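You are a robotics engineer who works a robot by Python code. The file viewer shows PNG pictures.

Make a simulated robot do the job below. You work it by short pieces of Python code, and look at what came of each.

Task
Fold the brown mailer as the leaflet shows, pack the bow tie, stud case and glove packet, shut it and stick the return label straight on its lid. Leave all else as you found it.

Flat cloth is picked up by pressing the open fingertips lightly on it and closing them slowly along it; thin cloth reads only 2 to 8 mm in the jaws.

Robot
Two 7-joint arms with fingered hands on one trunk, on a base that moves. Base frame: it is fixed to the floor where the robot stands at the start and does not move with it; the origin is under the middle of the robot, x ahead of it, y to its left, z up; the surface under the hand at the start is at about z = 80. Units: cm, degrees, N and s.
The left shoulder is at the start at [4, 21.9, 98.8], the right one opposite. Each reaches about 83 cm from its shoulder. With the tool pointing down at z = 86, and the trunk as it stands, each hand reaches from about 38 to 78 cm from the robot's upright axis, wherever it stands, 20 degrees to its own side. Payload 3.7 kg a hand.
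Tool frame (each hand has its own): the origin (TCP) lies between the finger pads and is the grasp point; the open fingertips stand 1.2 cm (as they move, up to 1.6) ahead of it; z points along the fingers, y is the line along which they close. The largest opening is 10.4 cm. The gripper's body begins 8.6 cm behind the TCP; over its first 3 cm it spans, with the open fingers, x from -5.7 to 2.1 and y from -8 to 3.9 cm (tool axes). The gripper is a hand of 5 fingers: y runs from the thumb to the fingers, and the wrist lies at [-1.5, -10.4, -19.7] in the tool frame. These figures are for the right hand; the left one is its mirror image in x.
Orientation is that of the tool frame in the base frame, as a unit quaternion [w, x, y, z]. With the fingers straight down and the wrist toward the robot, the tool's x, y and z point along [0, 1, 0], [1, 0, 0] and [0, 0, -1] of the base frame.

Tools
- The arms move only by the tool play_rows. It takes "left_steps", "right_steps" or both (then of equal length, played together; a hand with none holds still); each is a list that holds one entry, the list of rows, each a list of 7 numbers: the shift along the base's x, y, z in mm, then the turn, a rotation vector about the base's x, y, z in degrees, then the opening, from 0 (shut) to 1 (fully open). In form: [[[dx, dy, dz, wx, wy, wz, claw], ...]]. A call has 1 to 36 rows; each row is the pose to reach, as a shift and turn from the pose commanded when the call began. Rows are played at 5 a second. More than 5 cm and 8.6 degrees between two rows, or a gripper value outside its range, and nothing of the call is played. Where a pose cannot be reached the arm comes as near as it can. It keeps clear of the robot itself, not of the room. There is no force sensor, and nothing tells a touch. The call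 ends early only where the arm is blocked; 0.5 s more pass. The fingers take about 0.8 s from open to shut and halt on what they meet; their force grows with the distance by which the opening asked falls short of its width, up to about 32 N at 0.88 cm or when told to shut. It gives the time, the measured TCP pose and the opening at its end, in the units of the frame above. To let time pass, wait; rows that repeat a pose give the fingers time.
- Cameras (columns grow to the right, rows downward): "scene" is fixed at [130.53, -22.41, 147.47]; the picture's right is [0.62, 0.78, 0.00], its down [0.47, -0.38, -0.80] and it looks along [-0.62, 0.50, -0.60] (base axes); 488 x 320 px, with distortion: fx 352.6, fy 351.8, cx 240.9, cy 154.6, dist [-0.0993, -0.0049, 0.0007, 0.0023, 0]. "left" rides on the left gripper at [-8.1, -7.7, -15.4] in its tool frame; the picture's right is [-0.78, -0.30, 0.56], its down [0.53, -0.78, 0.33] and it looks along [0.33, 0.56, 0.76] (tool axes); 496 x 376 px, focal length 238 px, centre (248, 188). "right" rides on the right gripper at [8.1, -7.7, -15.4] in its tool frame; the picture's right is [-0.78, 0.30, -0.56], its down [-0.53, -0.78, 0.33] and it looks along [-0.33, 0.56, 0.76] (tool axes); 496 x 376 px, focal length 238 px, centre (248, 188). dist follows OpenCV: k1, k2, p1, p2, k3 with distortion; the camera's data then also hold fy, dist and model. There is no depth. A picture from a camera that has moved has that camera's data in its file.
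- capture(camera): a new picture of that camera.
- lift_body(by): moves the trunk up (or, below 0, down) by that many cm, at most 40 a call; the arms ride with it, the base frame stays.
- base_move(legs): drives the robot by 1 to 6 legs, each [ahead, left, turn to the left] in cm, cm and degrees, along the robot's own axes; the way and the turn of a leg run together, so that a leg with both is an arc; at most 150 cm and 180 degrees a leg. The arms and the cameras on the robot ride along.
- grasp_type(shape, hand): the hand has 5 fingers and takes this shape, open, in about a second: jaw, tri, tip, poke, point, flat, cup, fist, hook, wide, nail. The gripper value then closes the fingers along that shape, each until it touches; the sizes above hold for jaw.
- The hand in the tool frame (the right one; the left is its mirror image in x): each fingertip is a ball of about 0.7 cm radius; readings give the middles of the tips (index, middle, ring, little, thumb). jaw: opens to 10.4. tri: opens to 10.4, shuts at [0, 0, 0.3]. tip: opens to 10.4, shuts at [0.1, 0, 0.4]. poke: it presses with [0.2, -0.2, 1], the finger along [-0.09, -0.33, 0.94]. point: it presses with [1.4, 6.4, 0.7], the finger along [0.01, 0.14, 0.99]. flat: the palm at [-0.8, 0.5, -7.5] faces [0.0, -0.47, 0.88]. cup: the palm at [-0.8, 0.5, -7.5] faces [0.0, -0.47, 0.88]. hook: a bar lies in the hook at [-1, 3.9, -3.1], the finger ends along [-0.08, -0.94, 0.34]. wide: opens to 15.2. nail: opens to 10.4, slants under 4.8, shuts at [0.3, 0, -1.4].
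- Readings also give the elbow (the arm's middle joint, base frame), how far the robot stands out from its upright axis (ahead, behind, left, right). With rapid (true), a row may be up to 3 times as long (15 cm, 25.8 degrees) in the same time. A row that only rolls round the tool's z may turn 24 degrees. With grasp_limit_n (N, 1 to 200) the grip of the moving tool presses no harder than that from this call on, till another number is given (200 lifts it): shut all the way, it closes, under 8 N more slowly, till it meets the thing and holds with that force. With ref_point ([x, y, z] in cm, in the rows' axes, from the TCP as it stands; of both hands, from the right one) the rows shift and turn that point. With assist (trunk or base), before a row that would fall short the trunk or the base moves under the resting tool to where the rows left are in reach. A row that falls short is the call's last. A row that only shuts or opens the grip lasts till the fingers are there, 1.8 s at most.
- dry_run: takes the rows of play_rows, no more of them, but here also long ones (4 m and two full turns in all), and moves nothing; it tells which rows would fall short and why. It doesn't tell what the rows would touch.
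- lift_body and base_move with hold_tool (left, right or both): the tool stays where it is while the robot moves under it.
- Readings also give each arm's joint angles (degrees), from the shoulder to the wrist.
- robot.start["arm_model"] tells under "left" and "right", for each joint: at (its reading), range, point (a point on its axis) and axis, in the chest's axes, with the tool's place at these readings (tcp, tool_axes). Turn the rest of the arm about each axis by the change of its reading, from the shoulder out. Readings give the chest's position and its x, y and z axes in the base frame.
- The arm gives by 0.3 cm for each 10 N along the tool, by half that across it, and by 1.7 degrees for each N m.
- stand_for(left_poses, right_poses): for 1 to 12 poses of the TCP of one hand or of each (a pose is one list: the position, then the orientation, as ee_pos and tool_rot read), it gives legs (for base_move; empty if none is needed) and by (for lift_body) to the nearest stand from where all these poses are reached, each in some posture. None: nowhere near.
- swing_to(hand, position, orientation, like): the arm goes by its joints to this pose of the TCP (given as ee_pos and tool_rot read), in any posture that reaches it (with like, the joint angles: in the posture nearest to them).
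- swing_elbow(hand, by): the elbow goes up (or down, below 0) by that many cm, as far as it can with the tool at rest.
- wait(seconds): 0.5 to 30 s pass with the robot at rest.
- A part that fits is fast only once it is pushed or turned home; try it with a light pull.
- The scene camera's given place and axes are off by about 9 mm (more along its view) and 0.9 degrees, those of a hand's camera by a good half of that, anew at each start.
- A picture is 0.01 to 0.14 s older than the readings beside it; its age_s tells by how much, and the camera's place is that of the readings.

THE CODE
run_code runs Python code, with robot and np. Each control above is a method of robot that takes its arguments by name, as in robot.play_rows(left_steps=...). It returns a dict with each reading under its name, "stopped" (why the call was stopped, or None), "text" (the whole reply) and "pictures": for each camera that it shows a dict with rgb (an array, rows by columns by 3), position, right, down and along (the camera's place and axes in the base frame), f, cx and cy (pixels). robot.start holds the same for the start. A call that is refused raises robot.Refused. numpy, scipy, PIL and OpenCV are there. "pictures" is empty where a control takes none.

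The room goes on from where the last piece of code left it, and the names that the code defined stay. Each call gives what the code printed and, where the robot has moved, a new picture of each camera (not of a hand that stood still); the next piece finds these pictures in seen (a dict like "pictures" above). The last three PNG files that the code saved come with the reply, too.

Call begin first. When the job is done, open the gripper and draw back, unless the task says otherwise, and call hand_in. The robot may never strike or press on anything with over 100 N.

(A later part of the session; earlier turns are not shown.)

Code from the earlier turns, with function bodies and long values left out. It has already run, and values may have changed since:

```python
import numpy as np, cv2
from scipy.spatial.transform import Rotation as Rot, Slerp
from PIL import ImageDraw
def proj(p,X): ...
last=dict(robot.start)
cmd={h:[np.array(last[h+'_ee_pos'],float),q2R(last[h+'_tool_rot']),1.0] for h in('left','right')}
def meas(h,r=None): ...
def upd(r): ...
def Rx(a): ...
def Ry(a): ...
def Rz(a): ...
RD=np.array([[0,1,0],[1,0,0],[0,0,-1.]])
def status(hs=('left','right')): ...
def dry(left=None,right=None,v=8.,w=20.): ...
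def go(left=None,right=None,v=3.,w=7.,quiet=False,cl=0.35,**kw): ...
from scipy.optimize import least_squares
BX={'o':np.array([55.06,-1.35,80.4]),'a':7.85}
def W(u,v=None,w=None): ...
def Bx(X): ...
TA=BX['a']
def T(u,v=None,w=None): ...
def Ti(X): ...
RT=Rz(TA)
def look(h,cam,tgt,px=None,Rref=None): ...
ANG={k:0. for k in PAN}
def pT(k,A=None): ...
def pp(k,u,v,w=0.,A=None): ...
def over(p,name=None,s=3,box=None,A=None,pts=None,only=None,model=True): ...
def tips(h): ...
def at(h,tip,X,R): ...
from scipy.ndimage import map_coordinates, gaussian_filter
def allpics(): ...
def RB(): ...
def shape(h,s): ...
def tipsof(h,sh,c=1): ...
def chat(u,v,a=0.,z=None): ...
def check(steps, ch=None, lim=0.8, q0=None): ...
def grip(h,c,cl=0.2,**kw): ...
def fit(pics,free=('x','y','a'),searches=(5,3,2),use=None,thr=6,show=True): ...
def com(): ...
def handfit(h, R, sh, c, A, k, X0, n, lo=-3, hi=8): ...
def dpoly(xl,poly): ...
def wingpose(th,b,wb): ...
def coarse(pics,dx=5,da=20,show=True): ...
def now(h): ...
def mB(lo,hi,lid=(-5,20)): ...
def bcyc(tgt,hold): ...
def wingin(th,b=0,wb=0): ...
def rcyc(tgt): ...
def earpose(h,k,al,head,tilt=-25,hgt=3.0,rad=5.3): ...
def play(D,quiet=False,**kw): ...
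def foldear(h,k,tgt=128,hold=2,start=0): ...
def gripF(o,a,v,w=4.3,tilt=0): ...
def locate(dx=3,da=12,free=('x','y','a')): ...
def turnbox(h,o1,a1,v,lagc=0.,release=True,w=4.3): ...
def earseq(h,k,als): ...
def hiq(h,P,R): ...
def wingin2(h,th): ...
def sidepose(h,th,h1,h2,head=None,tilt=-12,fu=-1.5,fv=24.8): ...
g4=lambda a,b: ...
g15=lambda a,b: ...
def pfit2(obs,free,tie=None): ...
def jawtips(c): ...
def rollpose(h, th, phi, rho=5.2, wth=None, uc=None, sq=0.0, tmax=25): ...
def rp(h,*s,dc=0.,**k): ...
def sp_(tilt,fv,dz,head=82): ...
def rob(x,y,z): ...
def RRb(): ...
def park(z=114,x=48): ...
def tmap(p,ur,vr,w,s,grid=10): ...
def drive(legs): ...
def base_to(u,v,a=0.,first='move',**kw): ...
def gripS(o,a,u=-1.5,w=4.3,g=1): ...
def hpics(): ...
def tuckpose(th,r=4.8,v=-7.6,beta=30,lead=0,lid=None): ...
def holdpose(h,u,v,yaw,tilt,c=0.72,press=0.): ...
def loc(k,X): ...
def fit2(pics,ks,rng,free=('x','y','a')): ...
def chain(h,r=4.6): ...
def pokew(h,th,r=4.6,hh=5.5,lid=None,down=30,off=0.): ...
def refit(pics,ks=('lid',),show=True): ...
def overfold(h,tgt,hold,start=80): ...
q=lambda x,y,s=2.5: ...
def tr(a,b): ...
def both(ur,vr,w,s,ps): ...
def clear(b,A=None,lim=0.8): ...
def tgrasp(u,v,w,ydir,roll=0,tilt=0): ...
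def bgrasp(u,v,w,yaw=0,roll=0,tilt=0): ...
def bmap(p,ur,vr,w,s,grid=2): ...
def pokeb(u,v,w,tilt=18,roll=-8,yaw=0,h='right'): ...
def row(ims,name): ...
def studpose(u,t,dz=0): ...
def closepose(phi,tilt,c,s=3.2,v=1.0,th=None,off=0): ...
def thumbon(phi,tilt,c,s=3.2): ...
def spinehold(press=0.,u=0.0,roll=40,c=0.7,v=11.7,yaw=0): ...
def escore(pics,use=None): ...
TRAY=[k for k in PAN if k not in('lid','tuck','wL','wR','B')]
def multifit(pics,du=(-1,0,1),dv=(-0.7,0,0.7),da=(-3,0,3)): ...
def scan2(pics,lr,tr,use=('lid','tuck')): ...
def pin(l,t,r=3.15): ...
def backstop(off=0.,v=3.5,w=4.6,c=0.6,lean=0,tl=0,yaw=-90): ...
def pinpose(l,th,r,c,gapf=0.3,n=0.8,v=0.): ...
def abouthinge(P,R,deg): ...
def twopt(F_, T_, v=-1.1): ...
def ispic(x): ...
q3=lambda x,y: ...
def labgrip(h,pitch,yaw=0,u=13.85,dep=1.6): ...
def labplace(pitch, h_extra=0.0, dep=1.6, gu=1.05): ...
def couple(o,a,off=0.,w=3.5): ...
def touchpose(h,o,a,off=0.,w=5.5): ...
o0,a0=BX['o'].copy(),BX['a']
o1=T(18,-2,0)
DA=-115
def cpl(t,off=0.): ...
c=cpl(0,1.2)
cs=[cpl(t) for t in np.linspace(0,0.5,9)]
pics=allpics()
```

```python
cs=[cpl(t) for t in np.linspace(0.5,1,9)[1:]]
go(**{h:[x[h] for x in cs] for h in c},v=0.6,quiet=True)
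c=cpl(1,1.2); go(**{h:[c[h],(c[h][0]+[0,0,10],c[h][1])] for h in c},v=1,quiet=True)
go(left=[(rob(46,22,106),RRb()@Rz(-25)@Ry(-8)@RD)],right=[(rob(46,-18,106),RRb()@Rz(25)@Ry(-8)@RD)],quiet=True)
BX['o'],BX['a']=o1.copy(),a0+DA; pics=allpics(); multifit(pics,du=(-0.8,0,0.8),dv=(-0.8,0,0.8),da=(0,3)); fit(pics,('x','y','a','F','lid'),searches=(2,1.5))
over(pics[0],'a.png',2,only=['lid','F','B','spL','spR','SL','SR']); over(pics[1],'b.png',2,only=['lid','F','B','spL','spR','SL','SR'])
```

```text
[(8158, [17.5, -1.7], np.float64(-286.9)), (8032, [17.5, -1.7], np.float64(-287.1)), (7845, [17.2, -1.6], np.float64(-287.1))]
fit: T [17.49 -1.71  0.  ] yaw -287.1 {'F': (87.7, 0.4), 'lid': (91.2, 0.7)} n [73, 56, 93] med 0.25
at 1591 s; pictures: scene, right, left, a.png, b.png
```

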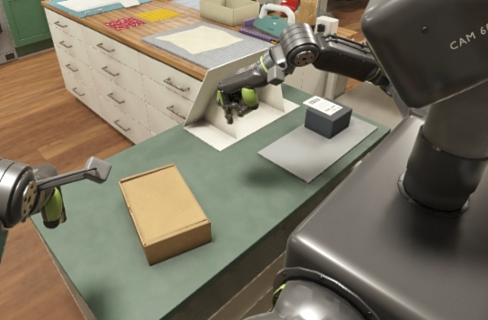

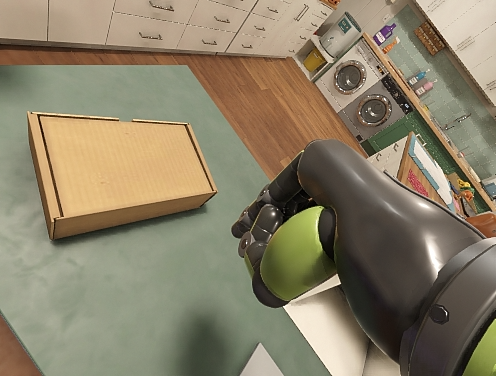

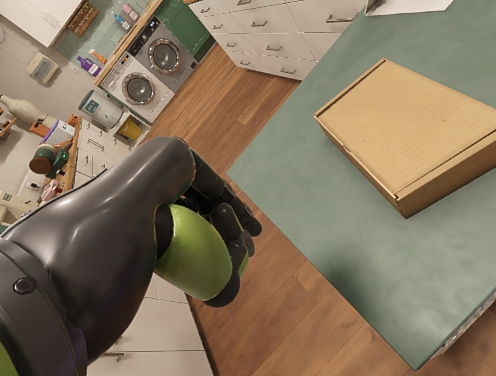

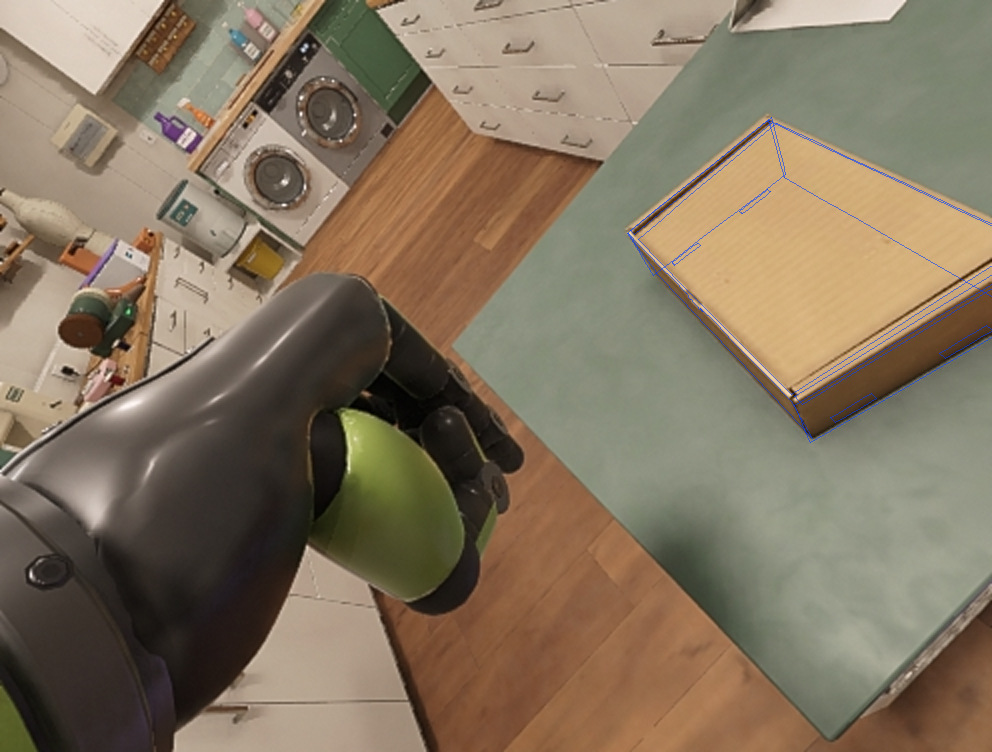

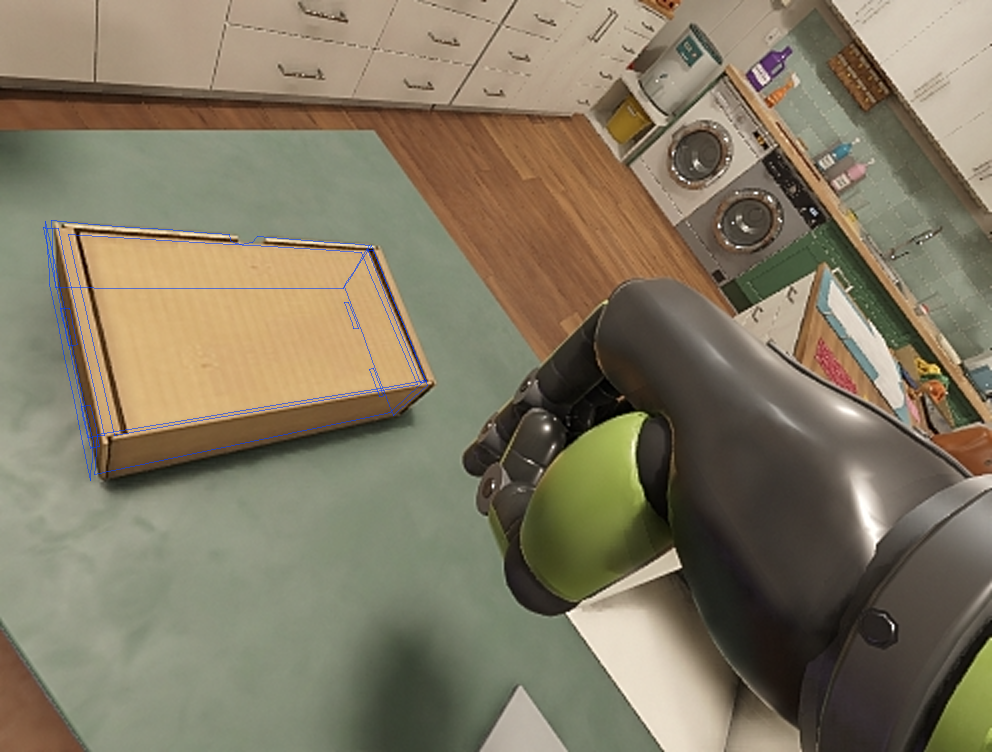

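```python
BX['a']+=360; BX['o']=T(16.9,-1.6,0)
go(left=[(rob(46,20,114),RRb()@Rz(-25)@Ry(-18)@RD)],right=[(rob(44,-20,114),RRb()@Rz(15)@Ry(-18)@RD)],quiet=True)
shape('left','tip'); grip('left',0.25,cl=0.15)
base_to(69,36,162)
G=labgrip('left',24,-3); dv=RT@np.array([0,1.,0])
ws=[(G[0]+RT@[12,-10,16],RT@Rz(115)@Ry(-45)@RD),(G[0]+RT@[3,-7,8],G[1]),(G[0]+RT@[0,-5,2],G[1]),(G[0]-4*dv,G[1])]
PR=look('right',T(30,68,27),T(14,60,8),Rref=RRb()@Rz(20)@Ry(-20)@RD); print(Ti(PR[0]).round(1))
check([{'left':(*w_,'tip',0.25),'right':(*PR,'poke',1)} for w_ in ws+[G]],lim=3); print(dry(left=ws+[G]),dry(right=[PR]))
```

```text
base [68.6 35.7  0. ] 161.8 None {} [49.7, 34.0, 57.0, 57.2]
[18.4 71.9 12.3]
0   L [41, 36, -47, 130, 27, -44, 32] {} R [58, 47, -56, 90, 70, -50, 9] {} M('idx2', 'cam', 12.2)
1   L [61, 35, -85, 79, 29, 37, 39] {} R [58, 47, -56, 90, 70, -50, 9] {} M('idx2', 'idx1', 14.2)
2   L [59, 24, -87, 56, 26, 49, 41] {'BLOCK': ('th2', 2.6), 'BAR': ('th2', 2.8)} R [58, 47, -56, 90, 70, -50, 9] {} M('idx2', 'idx2', 12.8)
3   L [58, 20, -88, 50, 26, 52, 41] {'table': ('fore', 2.8), 'BLOCK': ('th2', 2.0), 'BAR': ('idx2', 1.6), 'LABEL': ('idx2', 1.6), 'MAT': ('fore', 2.3)} R [58, 47, -56, 90, 70, -50, 9] {} M('idx2', 'idx2', 12.3)
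4   L [59, 12, -89, 42, 27, 52, 41] {'table': ('fore', 2.8), 'BLOCK': ('th2', 1.2), 'BAR': ('th2', 0.7), 'LABEL': ('th2', 0.8), 'MAT': ('fore', 2.2)} R [58, 47, -56, 90, 70, -50, 9] {} M('idx2', 'idx2', 8.7)
every row is in reach
left fingertips at the last pose, as now bent (base frame): [[60.1, 62.7, 90.4], [60.3, 57.0, 90.2], [58.9, 55.9, 90.3], [58.0, 55.0, 90.5], [60.4, 61.0, 86.7]] every row is in reach
right fingertips at the last pose, as now bent (base frame): [[63.6, 72.1, 92.4], [64.3, 74.2, 97.1], [64.2, 76.1, 97.5], [63.9, 77.3, 97.9], [64.6, 72.7, 96.7]]
at 1601 s; pictures: scene, right, left
```

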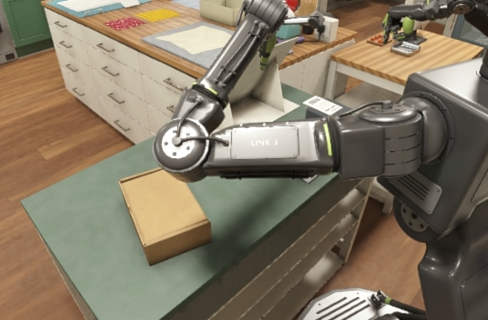

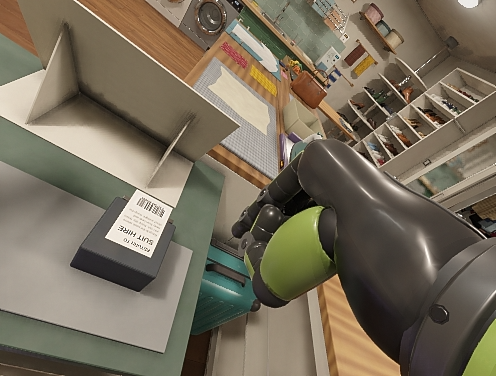

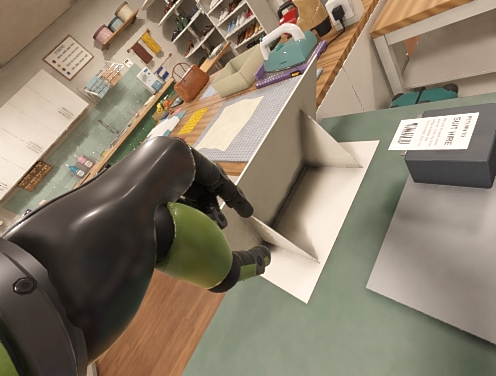

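```python
go(right=[(PR[0]+[0,0,12],PR[1]),(PR[0]+[0,0,3],PR[1])],quiet=True)
for w_ in ws:
    go(left=[w_],v=1.8,w=5,quiet=True); c_=clear(now('left'),None,3); print(np.round(last['left_joint angles']),c_)
    if any(v_[1]<1.0 for v_ in c_.values()): break
pics=allpics(); status()
LAB=[T(12.8,60.25,8.07),T(12.85,67.85,8.07),T(24.15,67.75,8.07),T(24.1,60.18,8.07)]
over(pics[0],'a.png',2.5,model=False,pts=LAB+list(tips('left')[[0,4]])); over(pics[1],'b.png',2.5,model=False,pts=LAB+list(tips('left')[[0,4]]))
```

```text
[ 44.  37. -50. 130.  25. -44.  36.] {}
[ 63.  35. -88.  80.  33.  37.  36.] {}
[ 60.  24. -90.  57.  30.  49.  39.] {'BLOCK': ('th2', 2.7), 'BAR': ('th2', 2.8)}
[ 59.  20. -90.  51.  29.  52.  39.] {'table': ('fore', 2.6), 'BLOCK': ('th2', 2.2), 'BAR': ('idx2', 1.7), 'LABEL': ('idx2', 1.5), 'MAT': ('fore', 2.1)}
left pos [60.88 57.47 88.44] err [-0.06 -0.09 -0.22] rot err 0.2 gap 2.5 J [58.6, 20.1, -90.2, 50.7, 28.9, 51.7, 39.4] elb [83.53, 18.41, 101.08]
right pos [63.51 72.47 95.48] err [ 0.02  0.11 -0.25] rot err 0.2 gap 0.02 J [64.1, 48.8, -59.6, 91.3, 73.4, -51.5, 10.6] elb [102.5, 91.47, 107.9]
at 1611 s; pictures: scene, right, left, a.png, b.png
```

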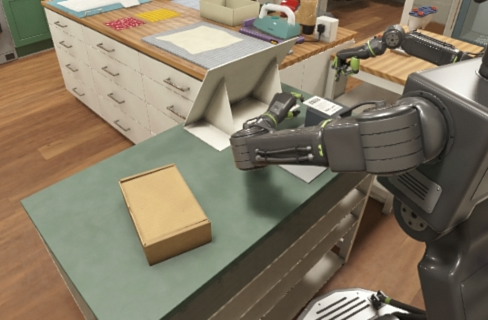

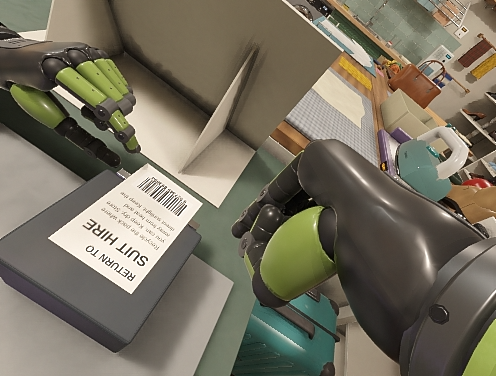

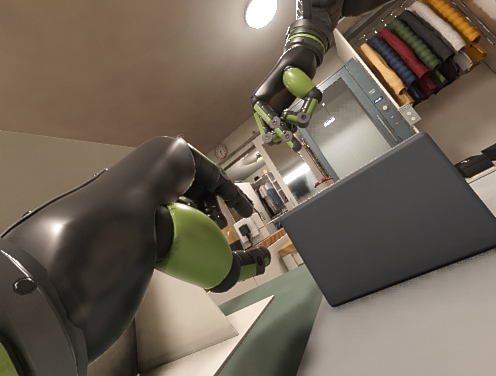

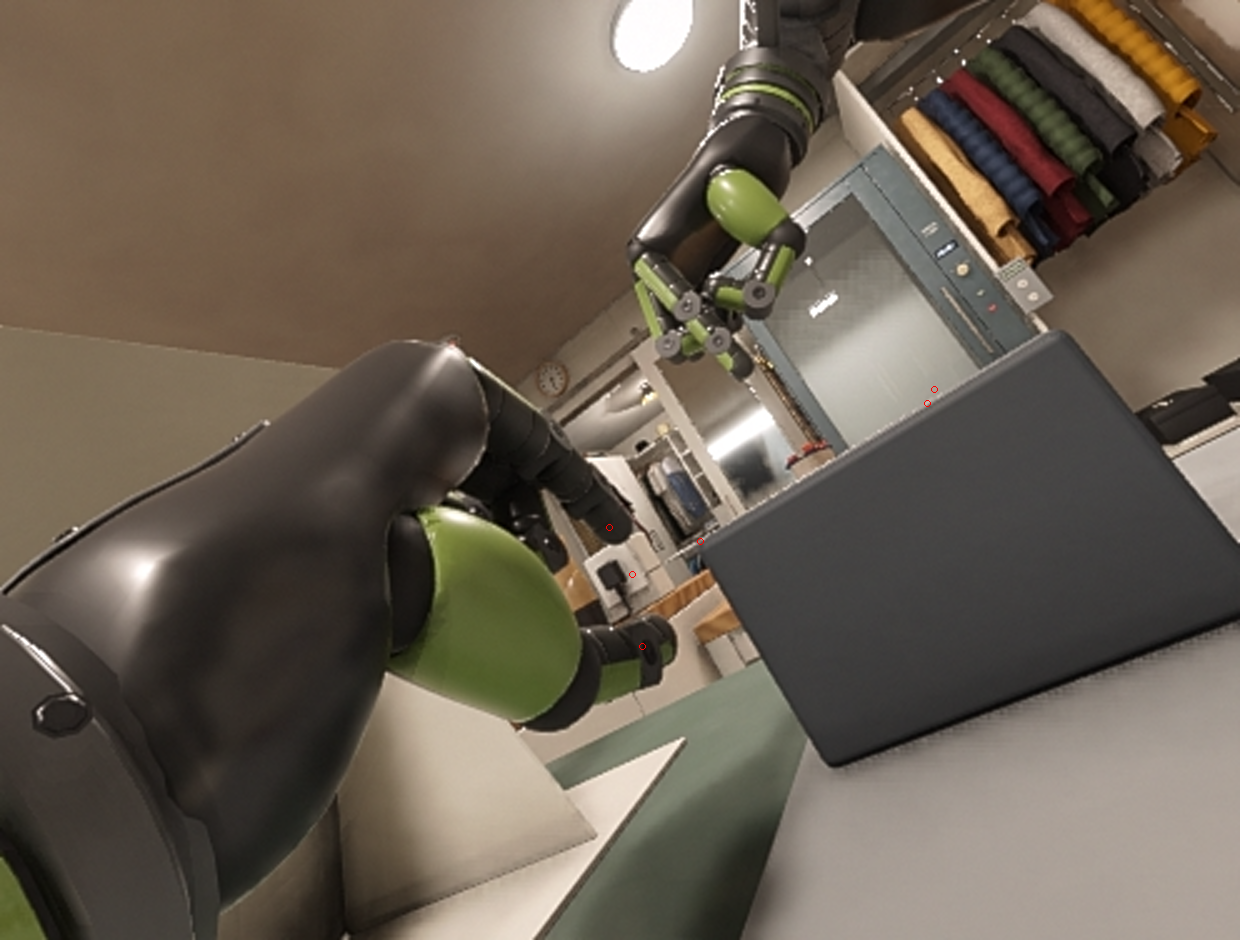

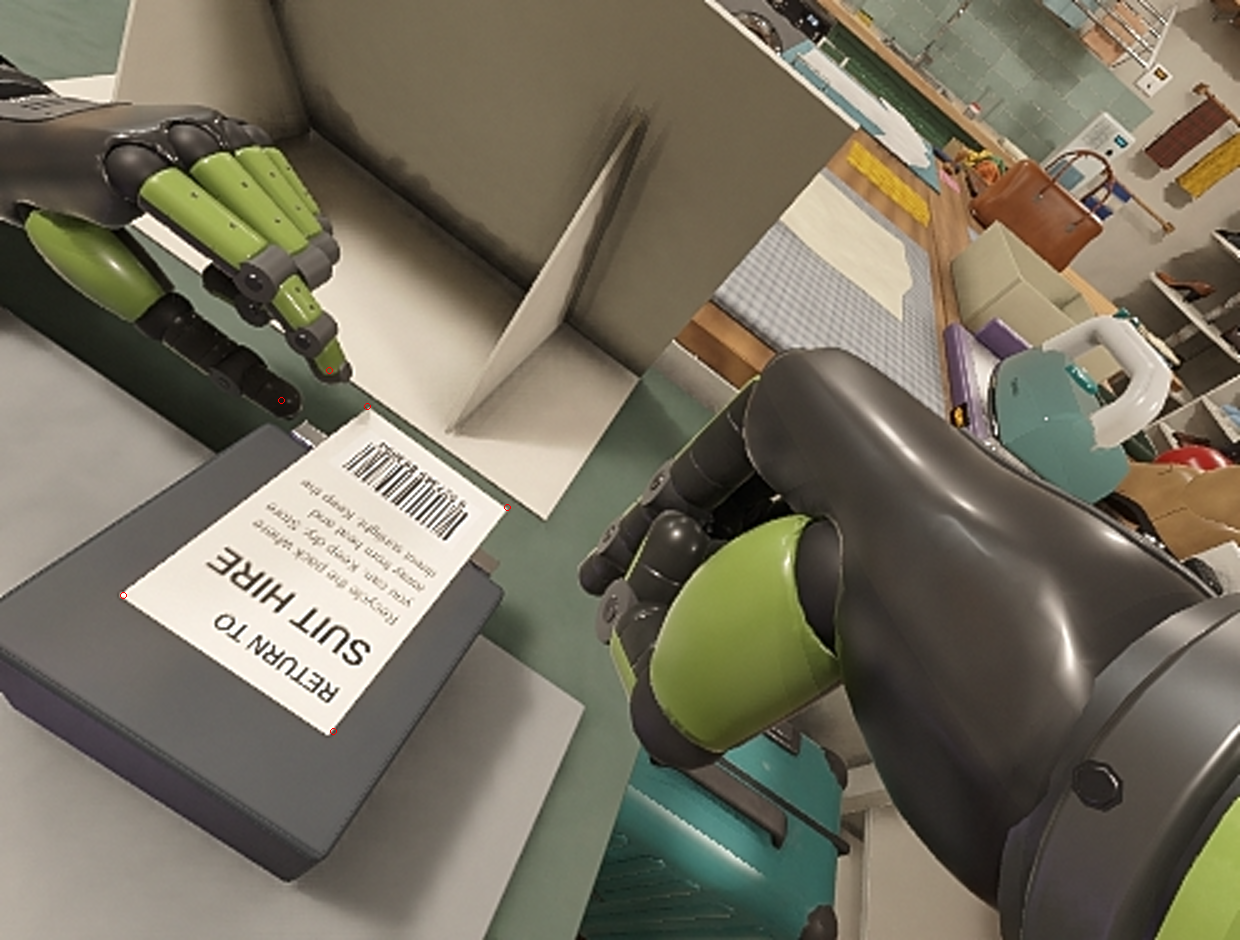

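```python
G=labgrip('left',24,-3,u=14.0,dep=1.7); G=(G[0]+[0,0,0.15],G[1])
go(left=[G],v=0.6,quiet=True); print(Ti(tips('left'))[[0,4]].round(2),clear(now('left'),None,1.5))
pa=allpics()
grip('left',0.0,cl=0.03,grasp_limit_n=12); upd(robot.wait(seconds=0.5)); print('gap',last['left_finger_gap'],Ti(tips('left'))[[0,4]].round(2)); status()
pics=allpics()
row([over(x[0],None,4,(180,140,340,310),model=False) for x in (pa,pics)],'a.png'); row([over(x[1],None,3,(20,90,230,310),model=False) for x in (pa,pics)],'b.png')
```

```text
[[13.79 62.92  9.98]
 [13.77 61.05  6.23]] {'BLOCK': ('th2', 1.2), 'BAR': ('th2', 0.8), 'LABEL': ('th2', 1.0)}
gap 0.43 [[14.04 62.28  8.74]
 [13.93 61.74  7.84]]
left pos [60.37 61.72 88.74] err [-0.15  0.08 -0.07] rot err 0.2 gap 0.43 J [59.2, 12.8, -89.8, 43.4, 28.4, 51.3, 40.3] elb [83.38, 22.38, 100.81]
right pos [63.49 72.53 95.47] err [-0.    0.17 -0.26] rot err 0.2 gap 0.02 J [64.1, 48.8, -59.6, 91.3, 73.4, -51.5, 10.6] elb [102.5, 91.47, 107.9]
at 1617 s; pictures: scene, left, a.png, b.png
```

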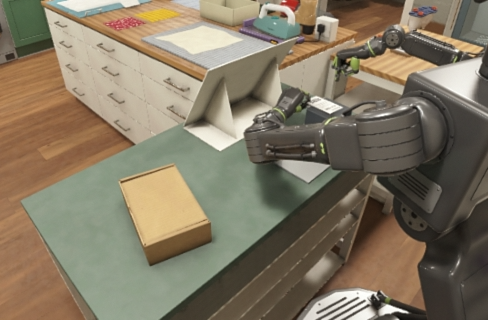

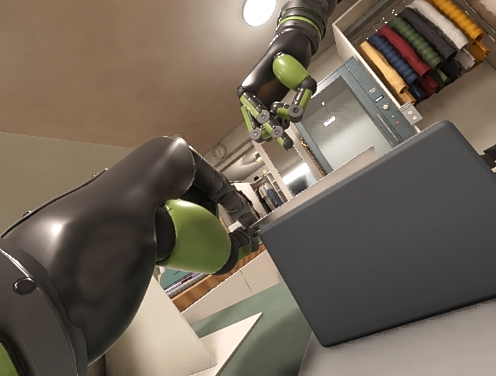

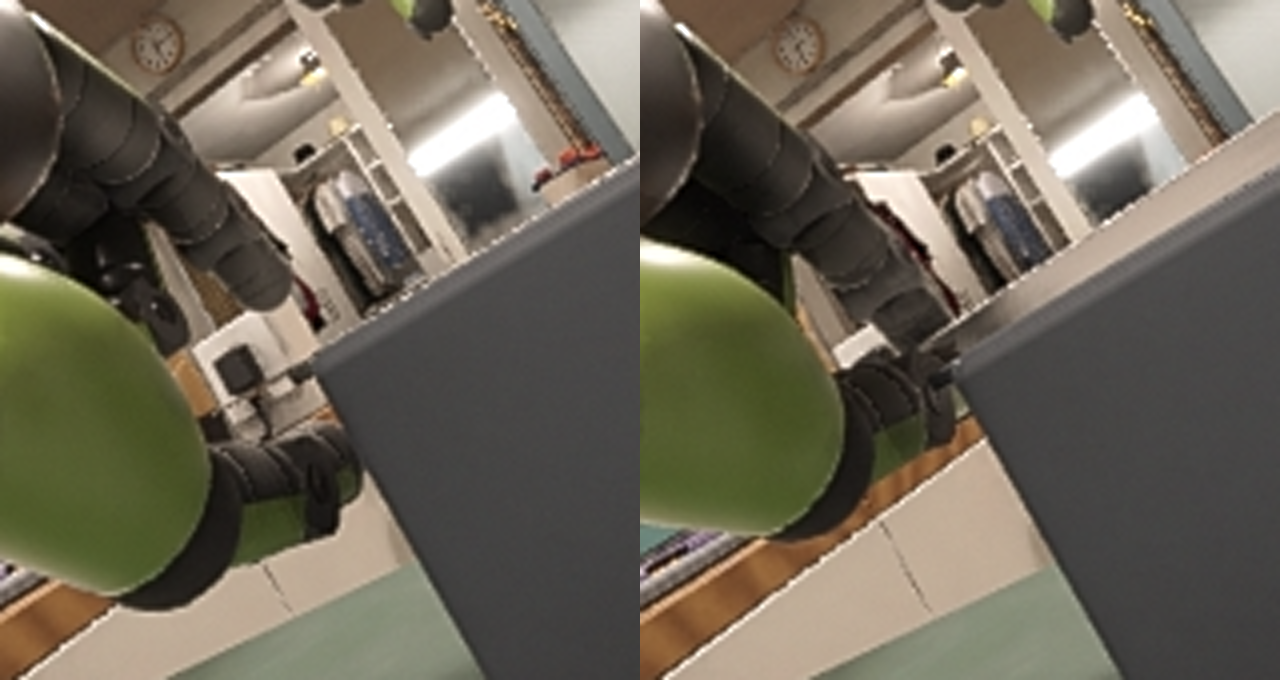

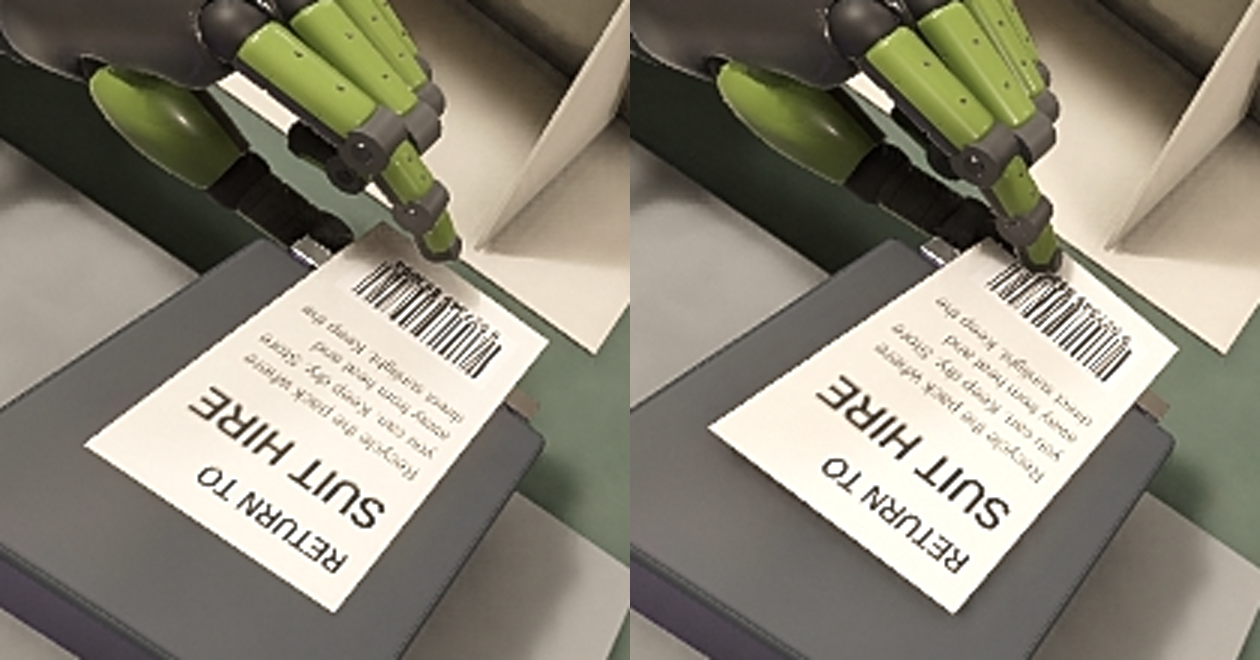

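```python
go(left=[(G[0]+[0,0,1.5],G[1])],v=0.25,quiet=True); pa=allpics()
go(left=[(G[0]+[0,0,5],G[1])],v=0.4,quiet=True); print('gap',last['left_finger_gap']); pics=allpics()
row([over(x[0],None,2.5,(180,60,440,310),model=False) for x in (pa,pics)],'a.png'); row([over(x[1],None,2.5,(0,50,250,330),model=False) for x in (pa,pics)],'b.png')
```

```text
gap 0.42
at 1621 s; pictures: scene, left, a.png, b.png
```

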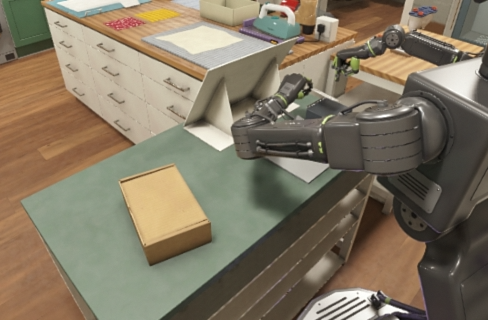

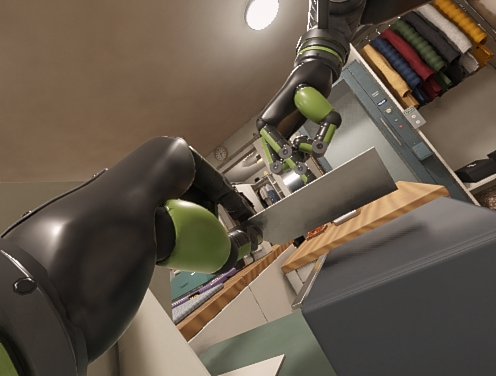

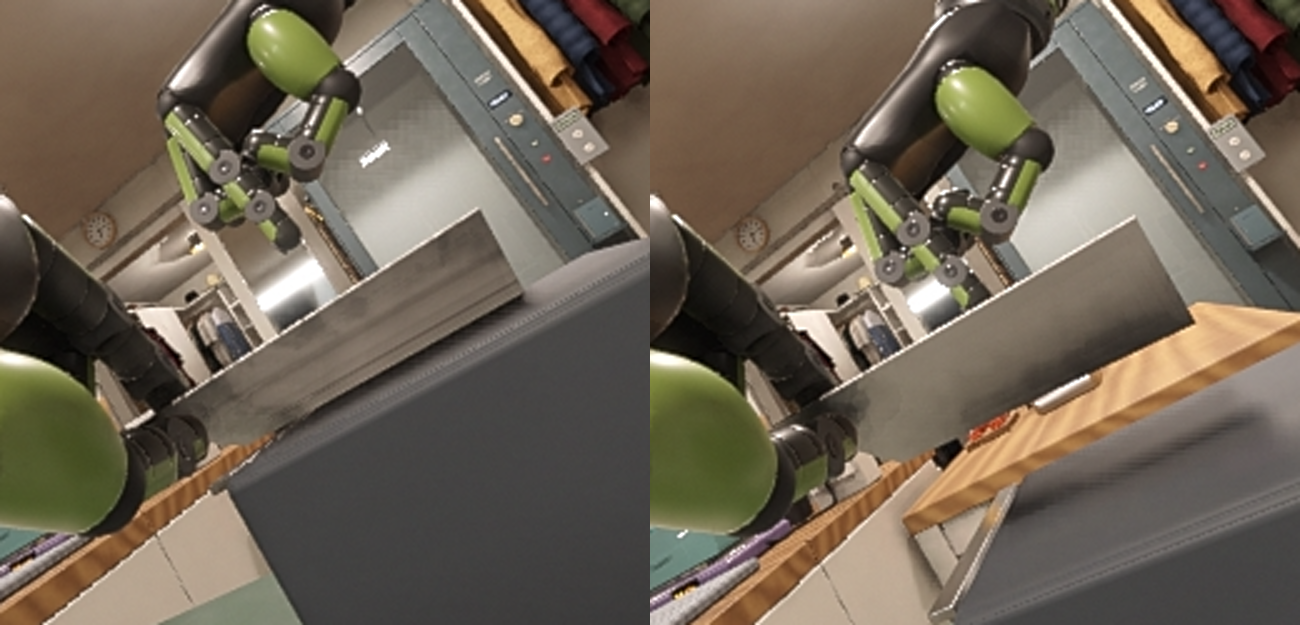

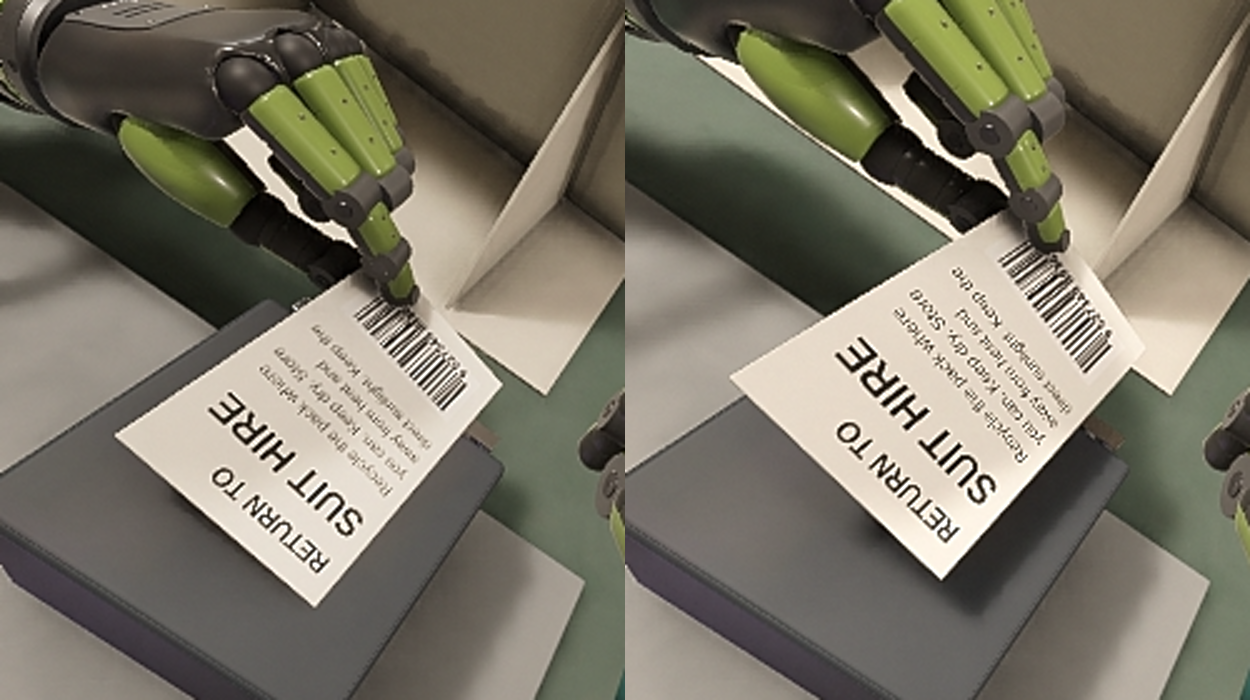

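```python
LW,LL=7.6,11.35
# label frame: x toward its top (text), y to its left as read, z up (print side)
LC=np.array([[LL/2,-LW/2,0],[LL/2,LW/2,0],[-LL/2,LW/2,0],[-LL/2,-LW/2,0]])
def lpts(x): return LC@Rot.from_rotvec(x[3:6]).as_matrix().T+x[:3]
c2=lambda x,y,ox,oy,s=2.5:((x+.5)/s-.5+ox,(y+.5)/s-.5+oy)
obs=[(pics[1],0,c2(105,378,0,50)),(pics[1],1,c2(318,579,0,50)),(pics[1],2,c2(520,345,0,50)),(pics[0],0,c2(485,216,180,60)),(pics[0],1,c2(543,322,180,60))]
x0=np.r_[T(18.5,64,12.5),Rot.from_matrix(RT@Rx(-20)).as_rotvec()]
s=least_squares(lambda x:np.concatenate([proj(p_,lpts(x)[[i]])[0]-uv for p_,i,uv in obs]),x0); print(s.fun.round(1)); LX=s.x
def labfit(ps,x,searches=(3,1.5),show=True,ex=None,prior=None):
    E=[];Nn=[]
    for i in range(4):
        a,b=LC[i],LC[(i+1)%4]; n=np.cross(b-a,[0,0,1.]); n/=np.linalg.norm(n)
        for t in np.arange(0.3,np.linalg.norm(b-a)-0.25,0.25):
            X=a+(b-a)/np.linalg.norm(b-a)*t
            if ex is None or np.hypot(X[0]+LL/2-1.2,X[1]+LW/2-1.2)>ex: E.append(X); Nn.append((b-a)/np.linalg.norm(b-a))
    E=np.array(E); Nn=np.array(Nn); Wd=lambda x,Y:Y@Rot.from_rotvec(x[3:6]).as_matrix().T+x[:3]
    for sr in searches:
        ob=[]
        for p_ in ps:
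            im=gaussian_filter(p_['rgb'].astype(float),(0.6,0.6,0)); uv=proj(p_,Wd(x,E)); t=proj(p_,Wd(x,E+0.1*Nn))-uv; t/=np.linalg.norm(t,axis=1)[:,None]; nn=np.c_[-t[:,1],t[:,0]]
            ds=np.arange(-sr-0.5,sr+0.51,0.1); Q=uv[:,None]+ds[None,:,None]*nn[:,None]
            C=np.stack([map_coordinates(im[...,k],[Q[...,1],Q[...,0]],order=3,mode='nearest') for k in range(3)],-1)
            Gd=np.linalg.norm(C[:,10:]-C[:,:-10],axis=-1); j=Gd.argmax(1); g_=Gd.max(1)
            ok=(g_>10)&(j>0)&(j<Gd.shape[1]-1)&(uv[:,0]>3)&(uv[:,0]<im.shape[1]-4)&(uv[:,1]>3)&(uv[:,1]<im.shape[0]-4)
            ob.append((p_,ok,uv+ds[5:-5][j][:,None]*nn,nn))
        f=lambda x:np.concatenate([((proj(p_,Wd(x,E))-tg)*nn).sum(1)[ok] for p_,ok,tg,nn in ob]+([prior(x)] if prior else []))
        s=least_squares(f,x,loss='cauchy',f_scale=0.5); x=s.x
    if show: print('labfit n',[int(o[1].sum()) for o in ob],'med %.2f'%np.median(np.abs(s.fun)))
    return x
def labover(p_,x,s=3,box=None):
    I=over(p_,None,s,box,model=False); d=ImageDraw.Draw(I,'RGBA'); b=np.array(box[:2] if box else (0,0))
    uv=(proj(p_,lpts(x))-b+.5)*s-.5; d.line([tuple(a) for a in list(uv)+[uv[0]]],fill=(255,0,0,200),width=1); return I
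LX=labfit(pics[:2],LX,ex=2.5)
def inhand(x):
    P,R=meas('left')[:2]; return R.T@(x[:3]-P),R.T@Rot.from_rotvec(x[3:6]).as_matrix()
HP,HR=inhand(LX); print(HP.round(2),HR.round(3)); print(Ti(lpts(LX)).round(2))
print('tips in label',((tips('left')[[0,4]]-LX[:3])@Rot.from_rotvec(LX[3:]).as_matrix()).round(2))
row([labover(pics[0],LX,3,(200,100,440,290)),labover(pics[1],LX,3,(20,110,230,300))],'a.png')
```

```text
[-0.2 -0.8  1.1 -0.8  0.2  0.7  0.6 -0.3  0.7  0.2]
labfit n [93, 119] med 0.21
[-4.8  -0.36  2.02] [[-0.994 -0.076 -0.082]
 [-0.08  -0.025  0.996]
 [-0.077  0.997  0.019]]
[[24.17 60.1  13.61]
 [24.38 66.96 10.33]
 [13.06 67.53 10.79]
 [12.84 60.68 14.06]]
tips in label [[-4.51 -2.08  0.53]
 [-4.52 -2.18 -0.45]]
at 1621 s; pictures: a.png
```

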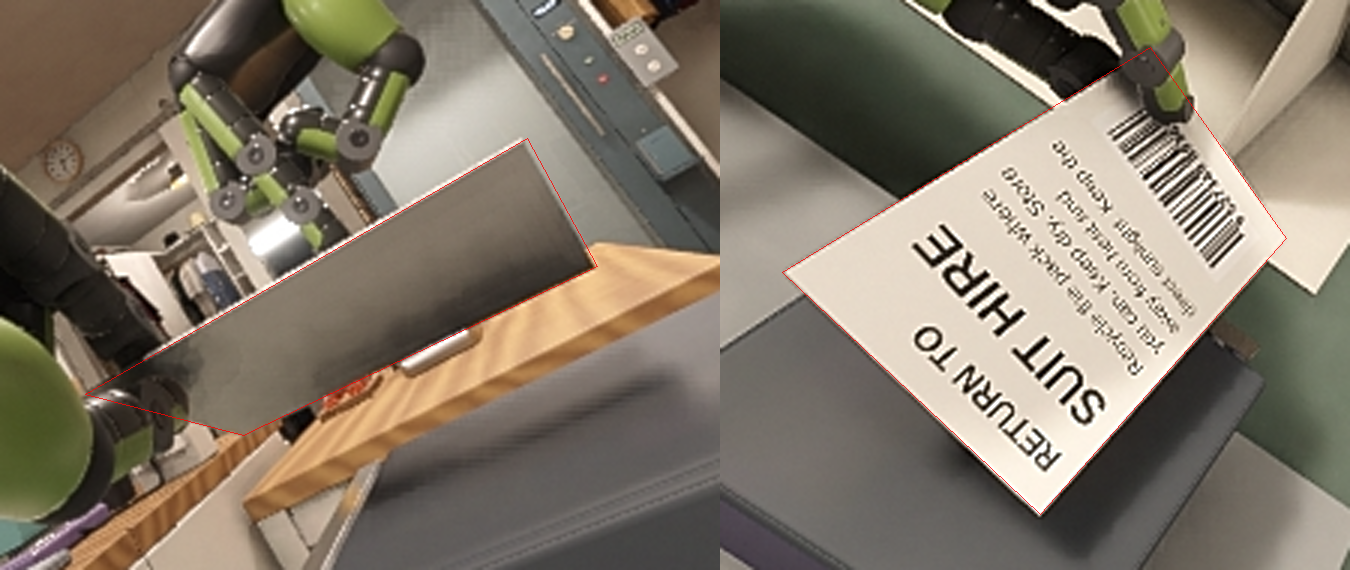

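```python
go(right=[(cmd['right'][0]+RT@[8,2,14],None)],quiet=True)
go(left=[(G[0]+RT@[3,-2,9],G[1]),(G[0]+RT@[9,-8,13],G[1])],v=1,quiet=True); print('gap',last['left_finger_gap'])
def labpose(pitch,h=0.,cu=0.,cv=-2.0,yaw=0.,lidw=None):
    # hand pose that puts the label's far long edge h above its place on the lid
    Rl0=RB()@pT('lid')[0]@np.diag([-1.,1,-1])     # lid outer face: x toward hinge, z up
    C0=pp('lid',0,cv,-0.3); u0=Bx(pp('lid',14.6,0,-0.3))[0]; C0=pp('lid',14.6+(u0-cu),cv,-0.3)
    Rl=Rl0@Rz(yaw)@Rx(-pitch); Ee=C0+Rl0@Rz(yaw)@[0,LW/2,0]+[0,0,h+0.03]; C=Ee-Rl@[0,LW/2,0]
    R=Rl@HR.T; return C-R@HP,R
def anchor(dz=0.,ins=0.8,cu=0.,cv=-2.0,pitch=24):
    R=RB()@Rz(145)@Ry(-8)@RD; u0=Bx(pp('lid',14.6,0,-0.3))[0]; p_=np.radians(pitch)
    X=pp('lid',14.6+(u0-cu),cv+LW/2,-0.3)+RB()@(ins*np.array([0,-np.cos(p_),np.sin(p_)])+0.72*np.array([0,np.sin(p_),np.cos(p_)]))+[0,0,dz]
    return at('right',tipsof('right','poke')[0],X,R),R
ANG.update(lid=90.7,B=91)
for c_ in ((73,5,180,116),(76,0,180,116),(73,-8,175,116),(73,14,190,116),(78,8,185,116)):
    print(c_,end=' '); check([{'left':(*labpose(24),'tip',0.0),'right':(*anchor(),'poke',1)}],chat(*c_),lim=0.6)
```

```text
gap 0.41
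(73, 5, 180, 116) 0   L [-4, 4, -11, 105, 24, 4, -17] {'lid': ('th1', 0.5)} R [65, 14, -71, 82, 44, -57, 28] {'lid': ('idx2', 0.3)} M('idx2', 'idx2', 4.6)
(76, 0, 180, 116) 0   L [1, -4, -13, 98, 22, 4, -21] {'lid': ('th1', 0.5)} R [66, 19, -69, 78, 51, -53, 19] {'lid': ('idx2', 0.3)} M('idx2', 'idx2', 4.6)
(73, -8, 175, 116) 0   L [-6, -15, -13, 100, 18, 7, -31] {'lid': ('th1', 0.5)} R [64, 26, -68, 86, 56, -53, 13] {'lid': ('idx2', 0.3)} M('idx2', 'idx2', 4.6)
(73, 14, 190, 116) 0   L [6, 19, -21, 98, 34, 8, -10] {'lid': ('th1', 0.5)} R [65, 13, -71, 80, 37, -61, 38] {'lid': ('idx2', 0.3)} M('idx2', 'idx2', 4.6)
(78, 8, 185, 116) 0   L [9, 8, -17, 92, 29, 6, -15] {'lid': ('th1', 0.5)} R [68, 12, -70, 69, 47, -53, 24] {'lid': ('idx2', 0.3)} M('idx2', 'idx2', 4.6)
at 1627 s; pictures: scene, right, left
```

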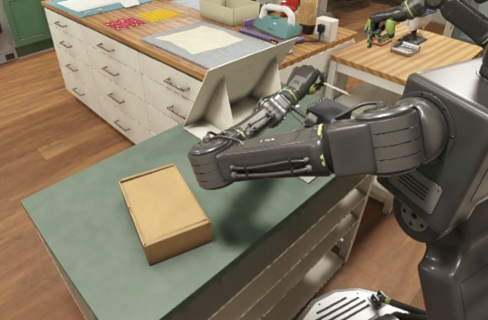

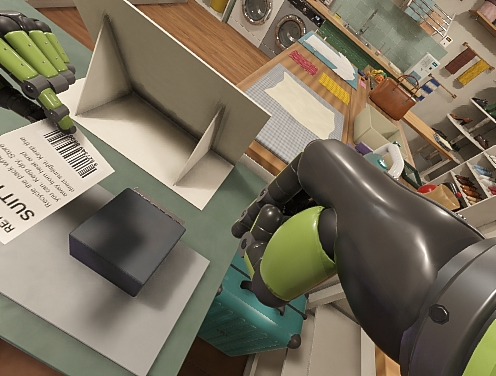

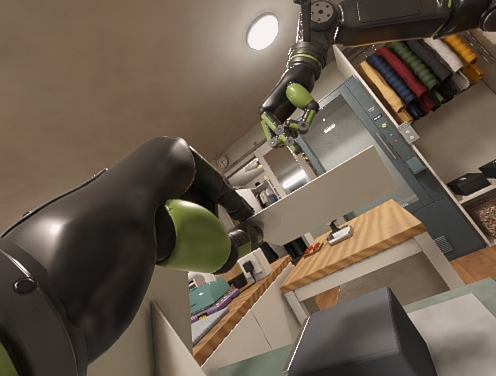

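```python
status()
print(BX, ANG, HP, HR, LW, LL, LC)
pics=allpics()
```

```text
left pos [ 70.46  54.99 101.84] err [-0.07  0.05  0.03] rot err 0.4 gap 0.41 J [58.6, 42.8, -78.8, 101.1, 34.9, 22.0, 31.4] elb [86.21, 6.76, 104.63]
right pos [ 71.25  75.52 109.59] err [ 0.11  0.09 -0.14] rot err 0.2 gap 0.02 J [75.4, 61.1, -51.9, 104.2, 86.0, -67.5, 14.6] elb [107.09, 95.0, 113.7]
{'o': array([72.02015877, -0.62680257, 80.4       ]), 'a': np.float64(80.73844765071533)} {'base': 0.0, 'F': np.float64(87.65311877856996), 'B': 91, 'lid': 90.7, 'tuck': 90, 'eFL': 90, 'eBL': 90, 'SL': 90, 'spL': 90, 'IL': 90, 'wL': np.float64(94.61730201642986), 'eFR': 90, 'eBR': 90, 'SR': 90, 'spR': 90, 'IR': 90, 'wR': np.float64(99.82687579357983)} [-4.79514058 -0.36345279  2.02071626] [[-0.99376334 -0.07561006 -0.08196068]
 [-0.08029189 -0.02485792  0.99646139]
 [-0.07737987  0.99682757  0.01863202]] 7.6 11.35 [[ 5.675 -3.8    0.   ]
 [ 5.675  3.8    0.   ]
 [-5.675  3.8    0.   ]
 [-5.675 -3.8    0.   ]]
at 1627 s; pictures: none, as the robot has not moved
```

```python
row([over(p,None,2) for p in pics[:2]],'a.png')
over(pics[2],None,3).save('b.png')
```

```text
at 1627 s; pictures: a.png, b.png
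```

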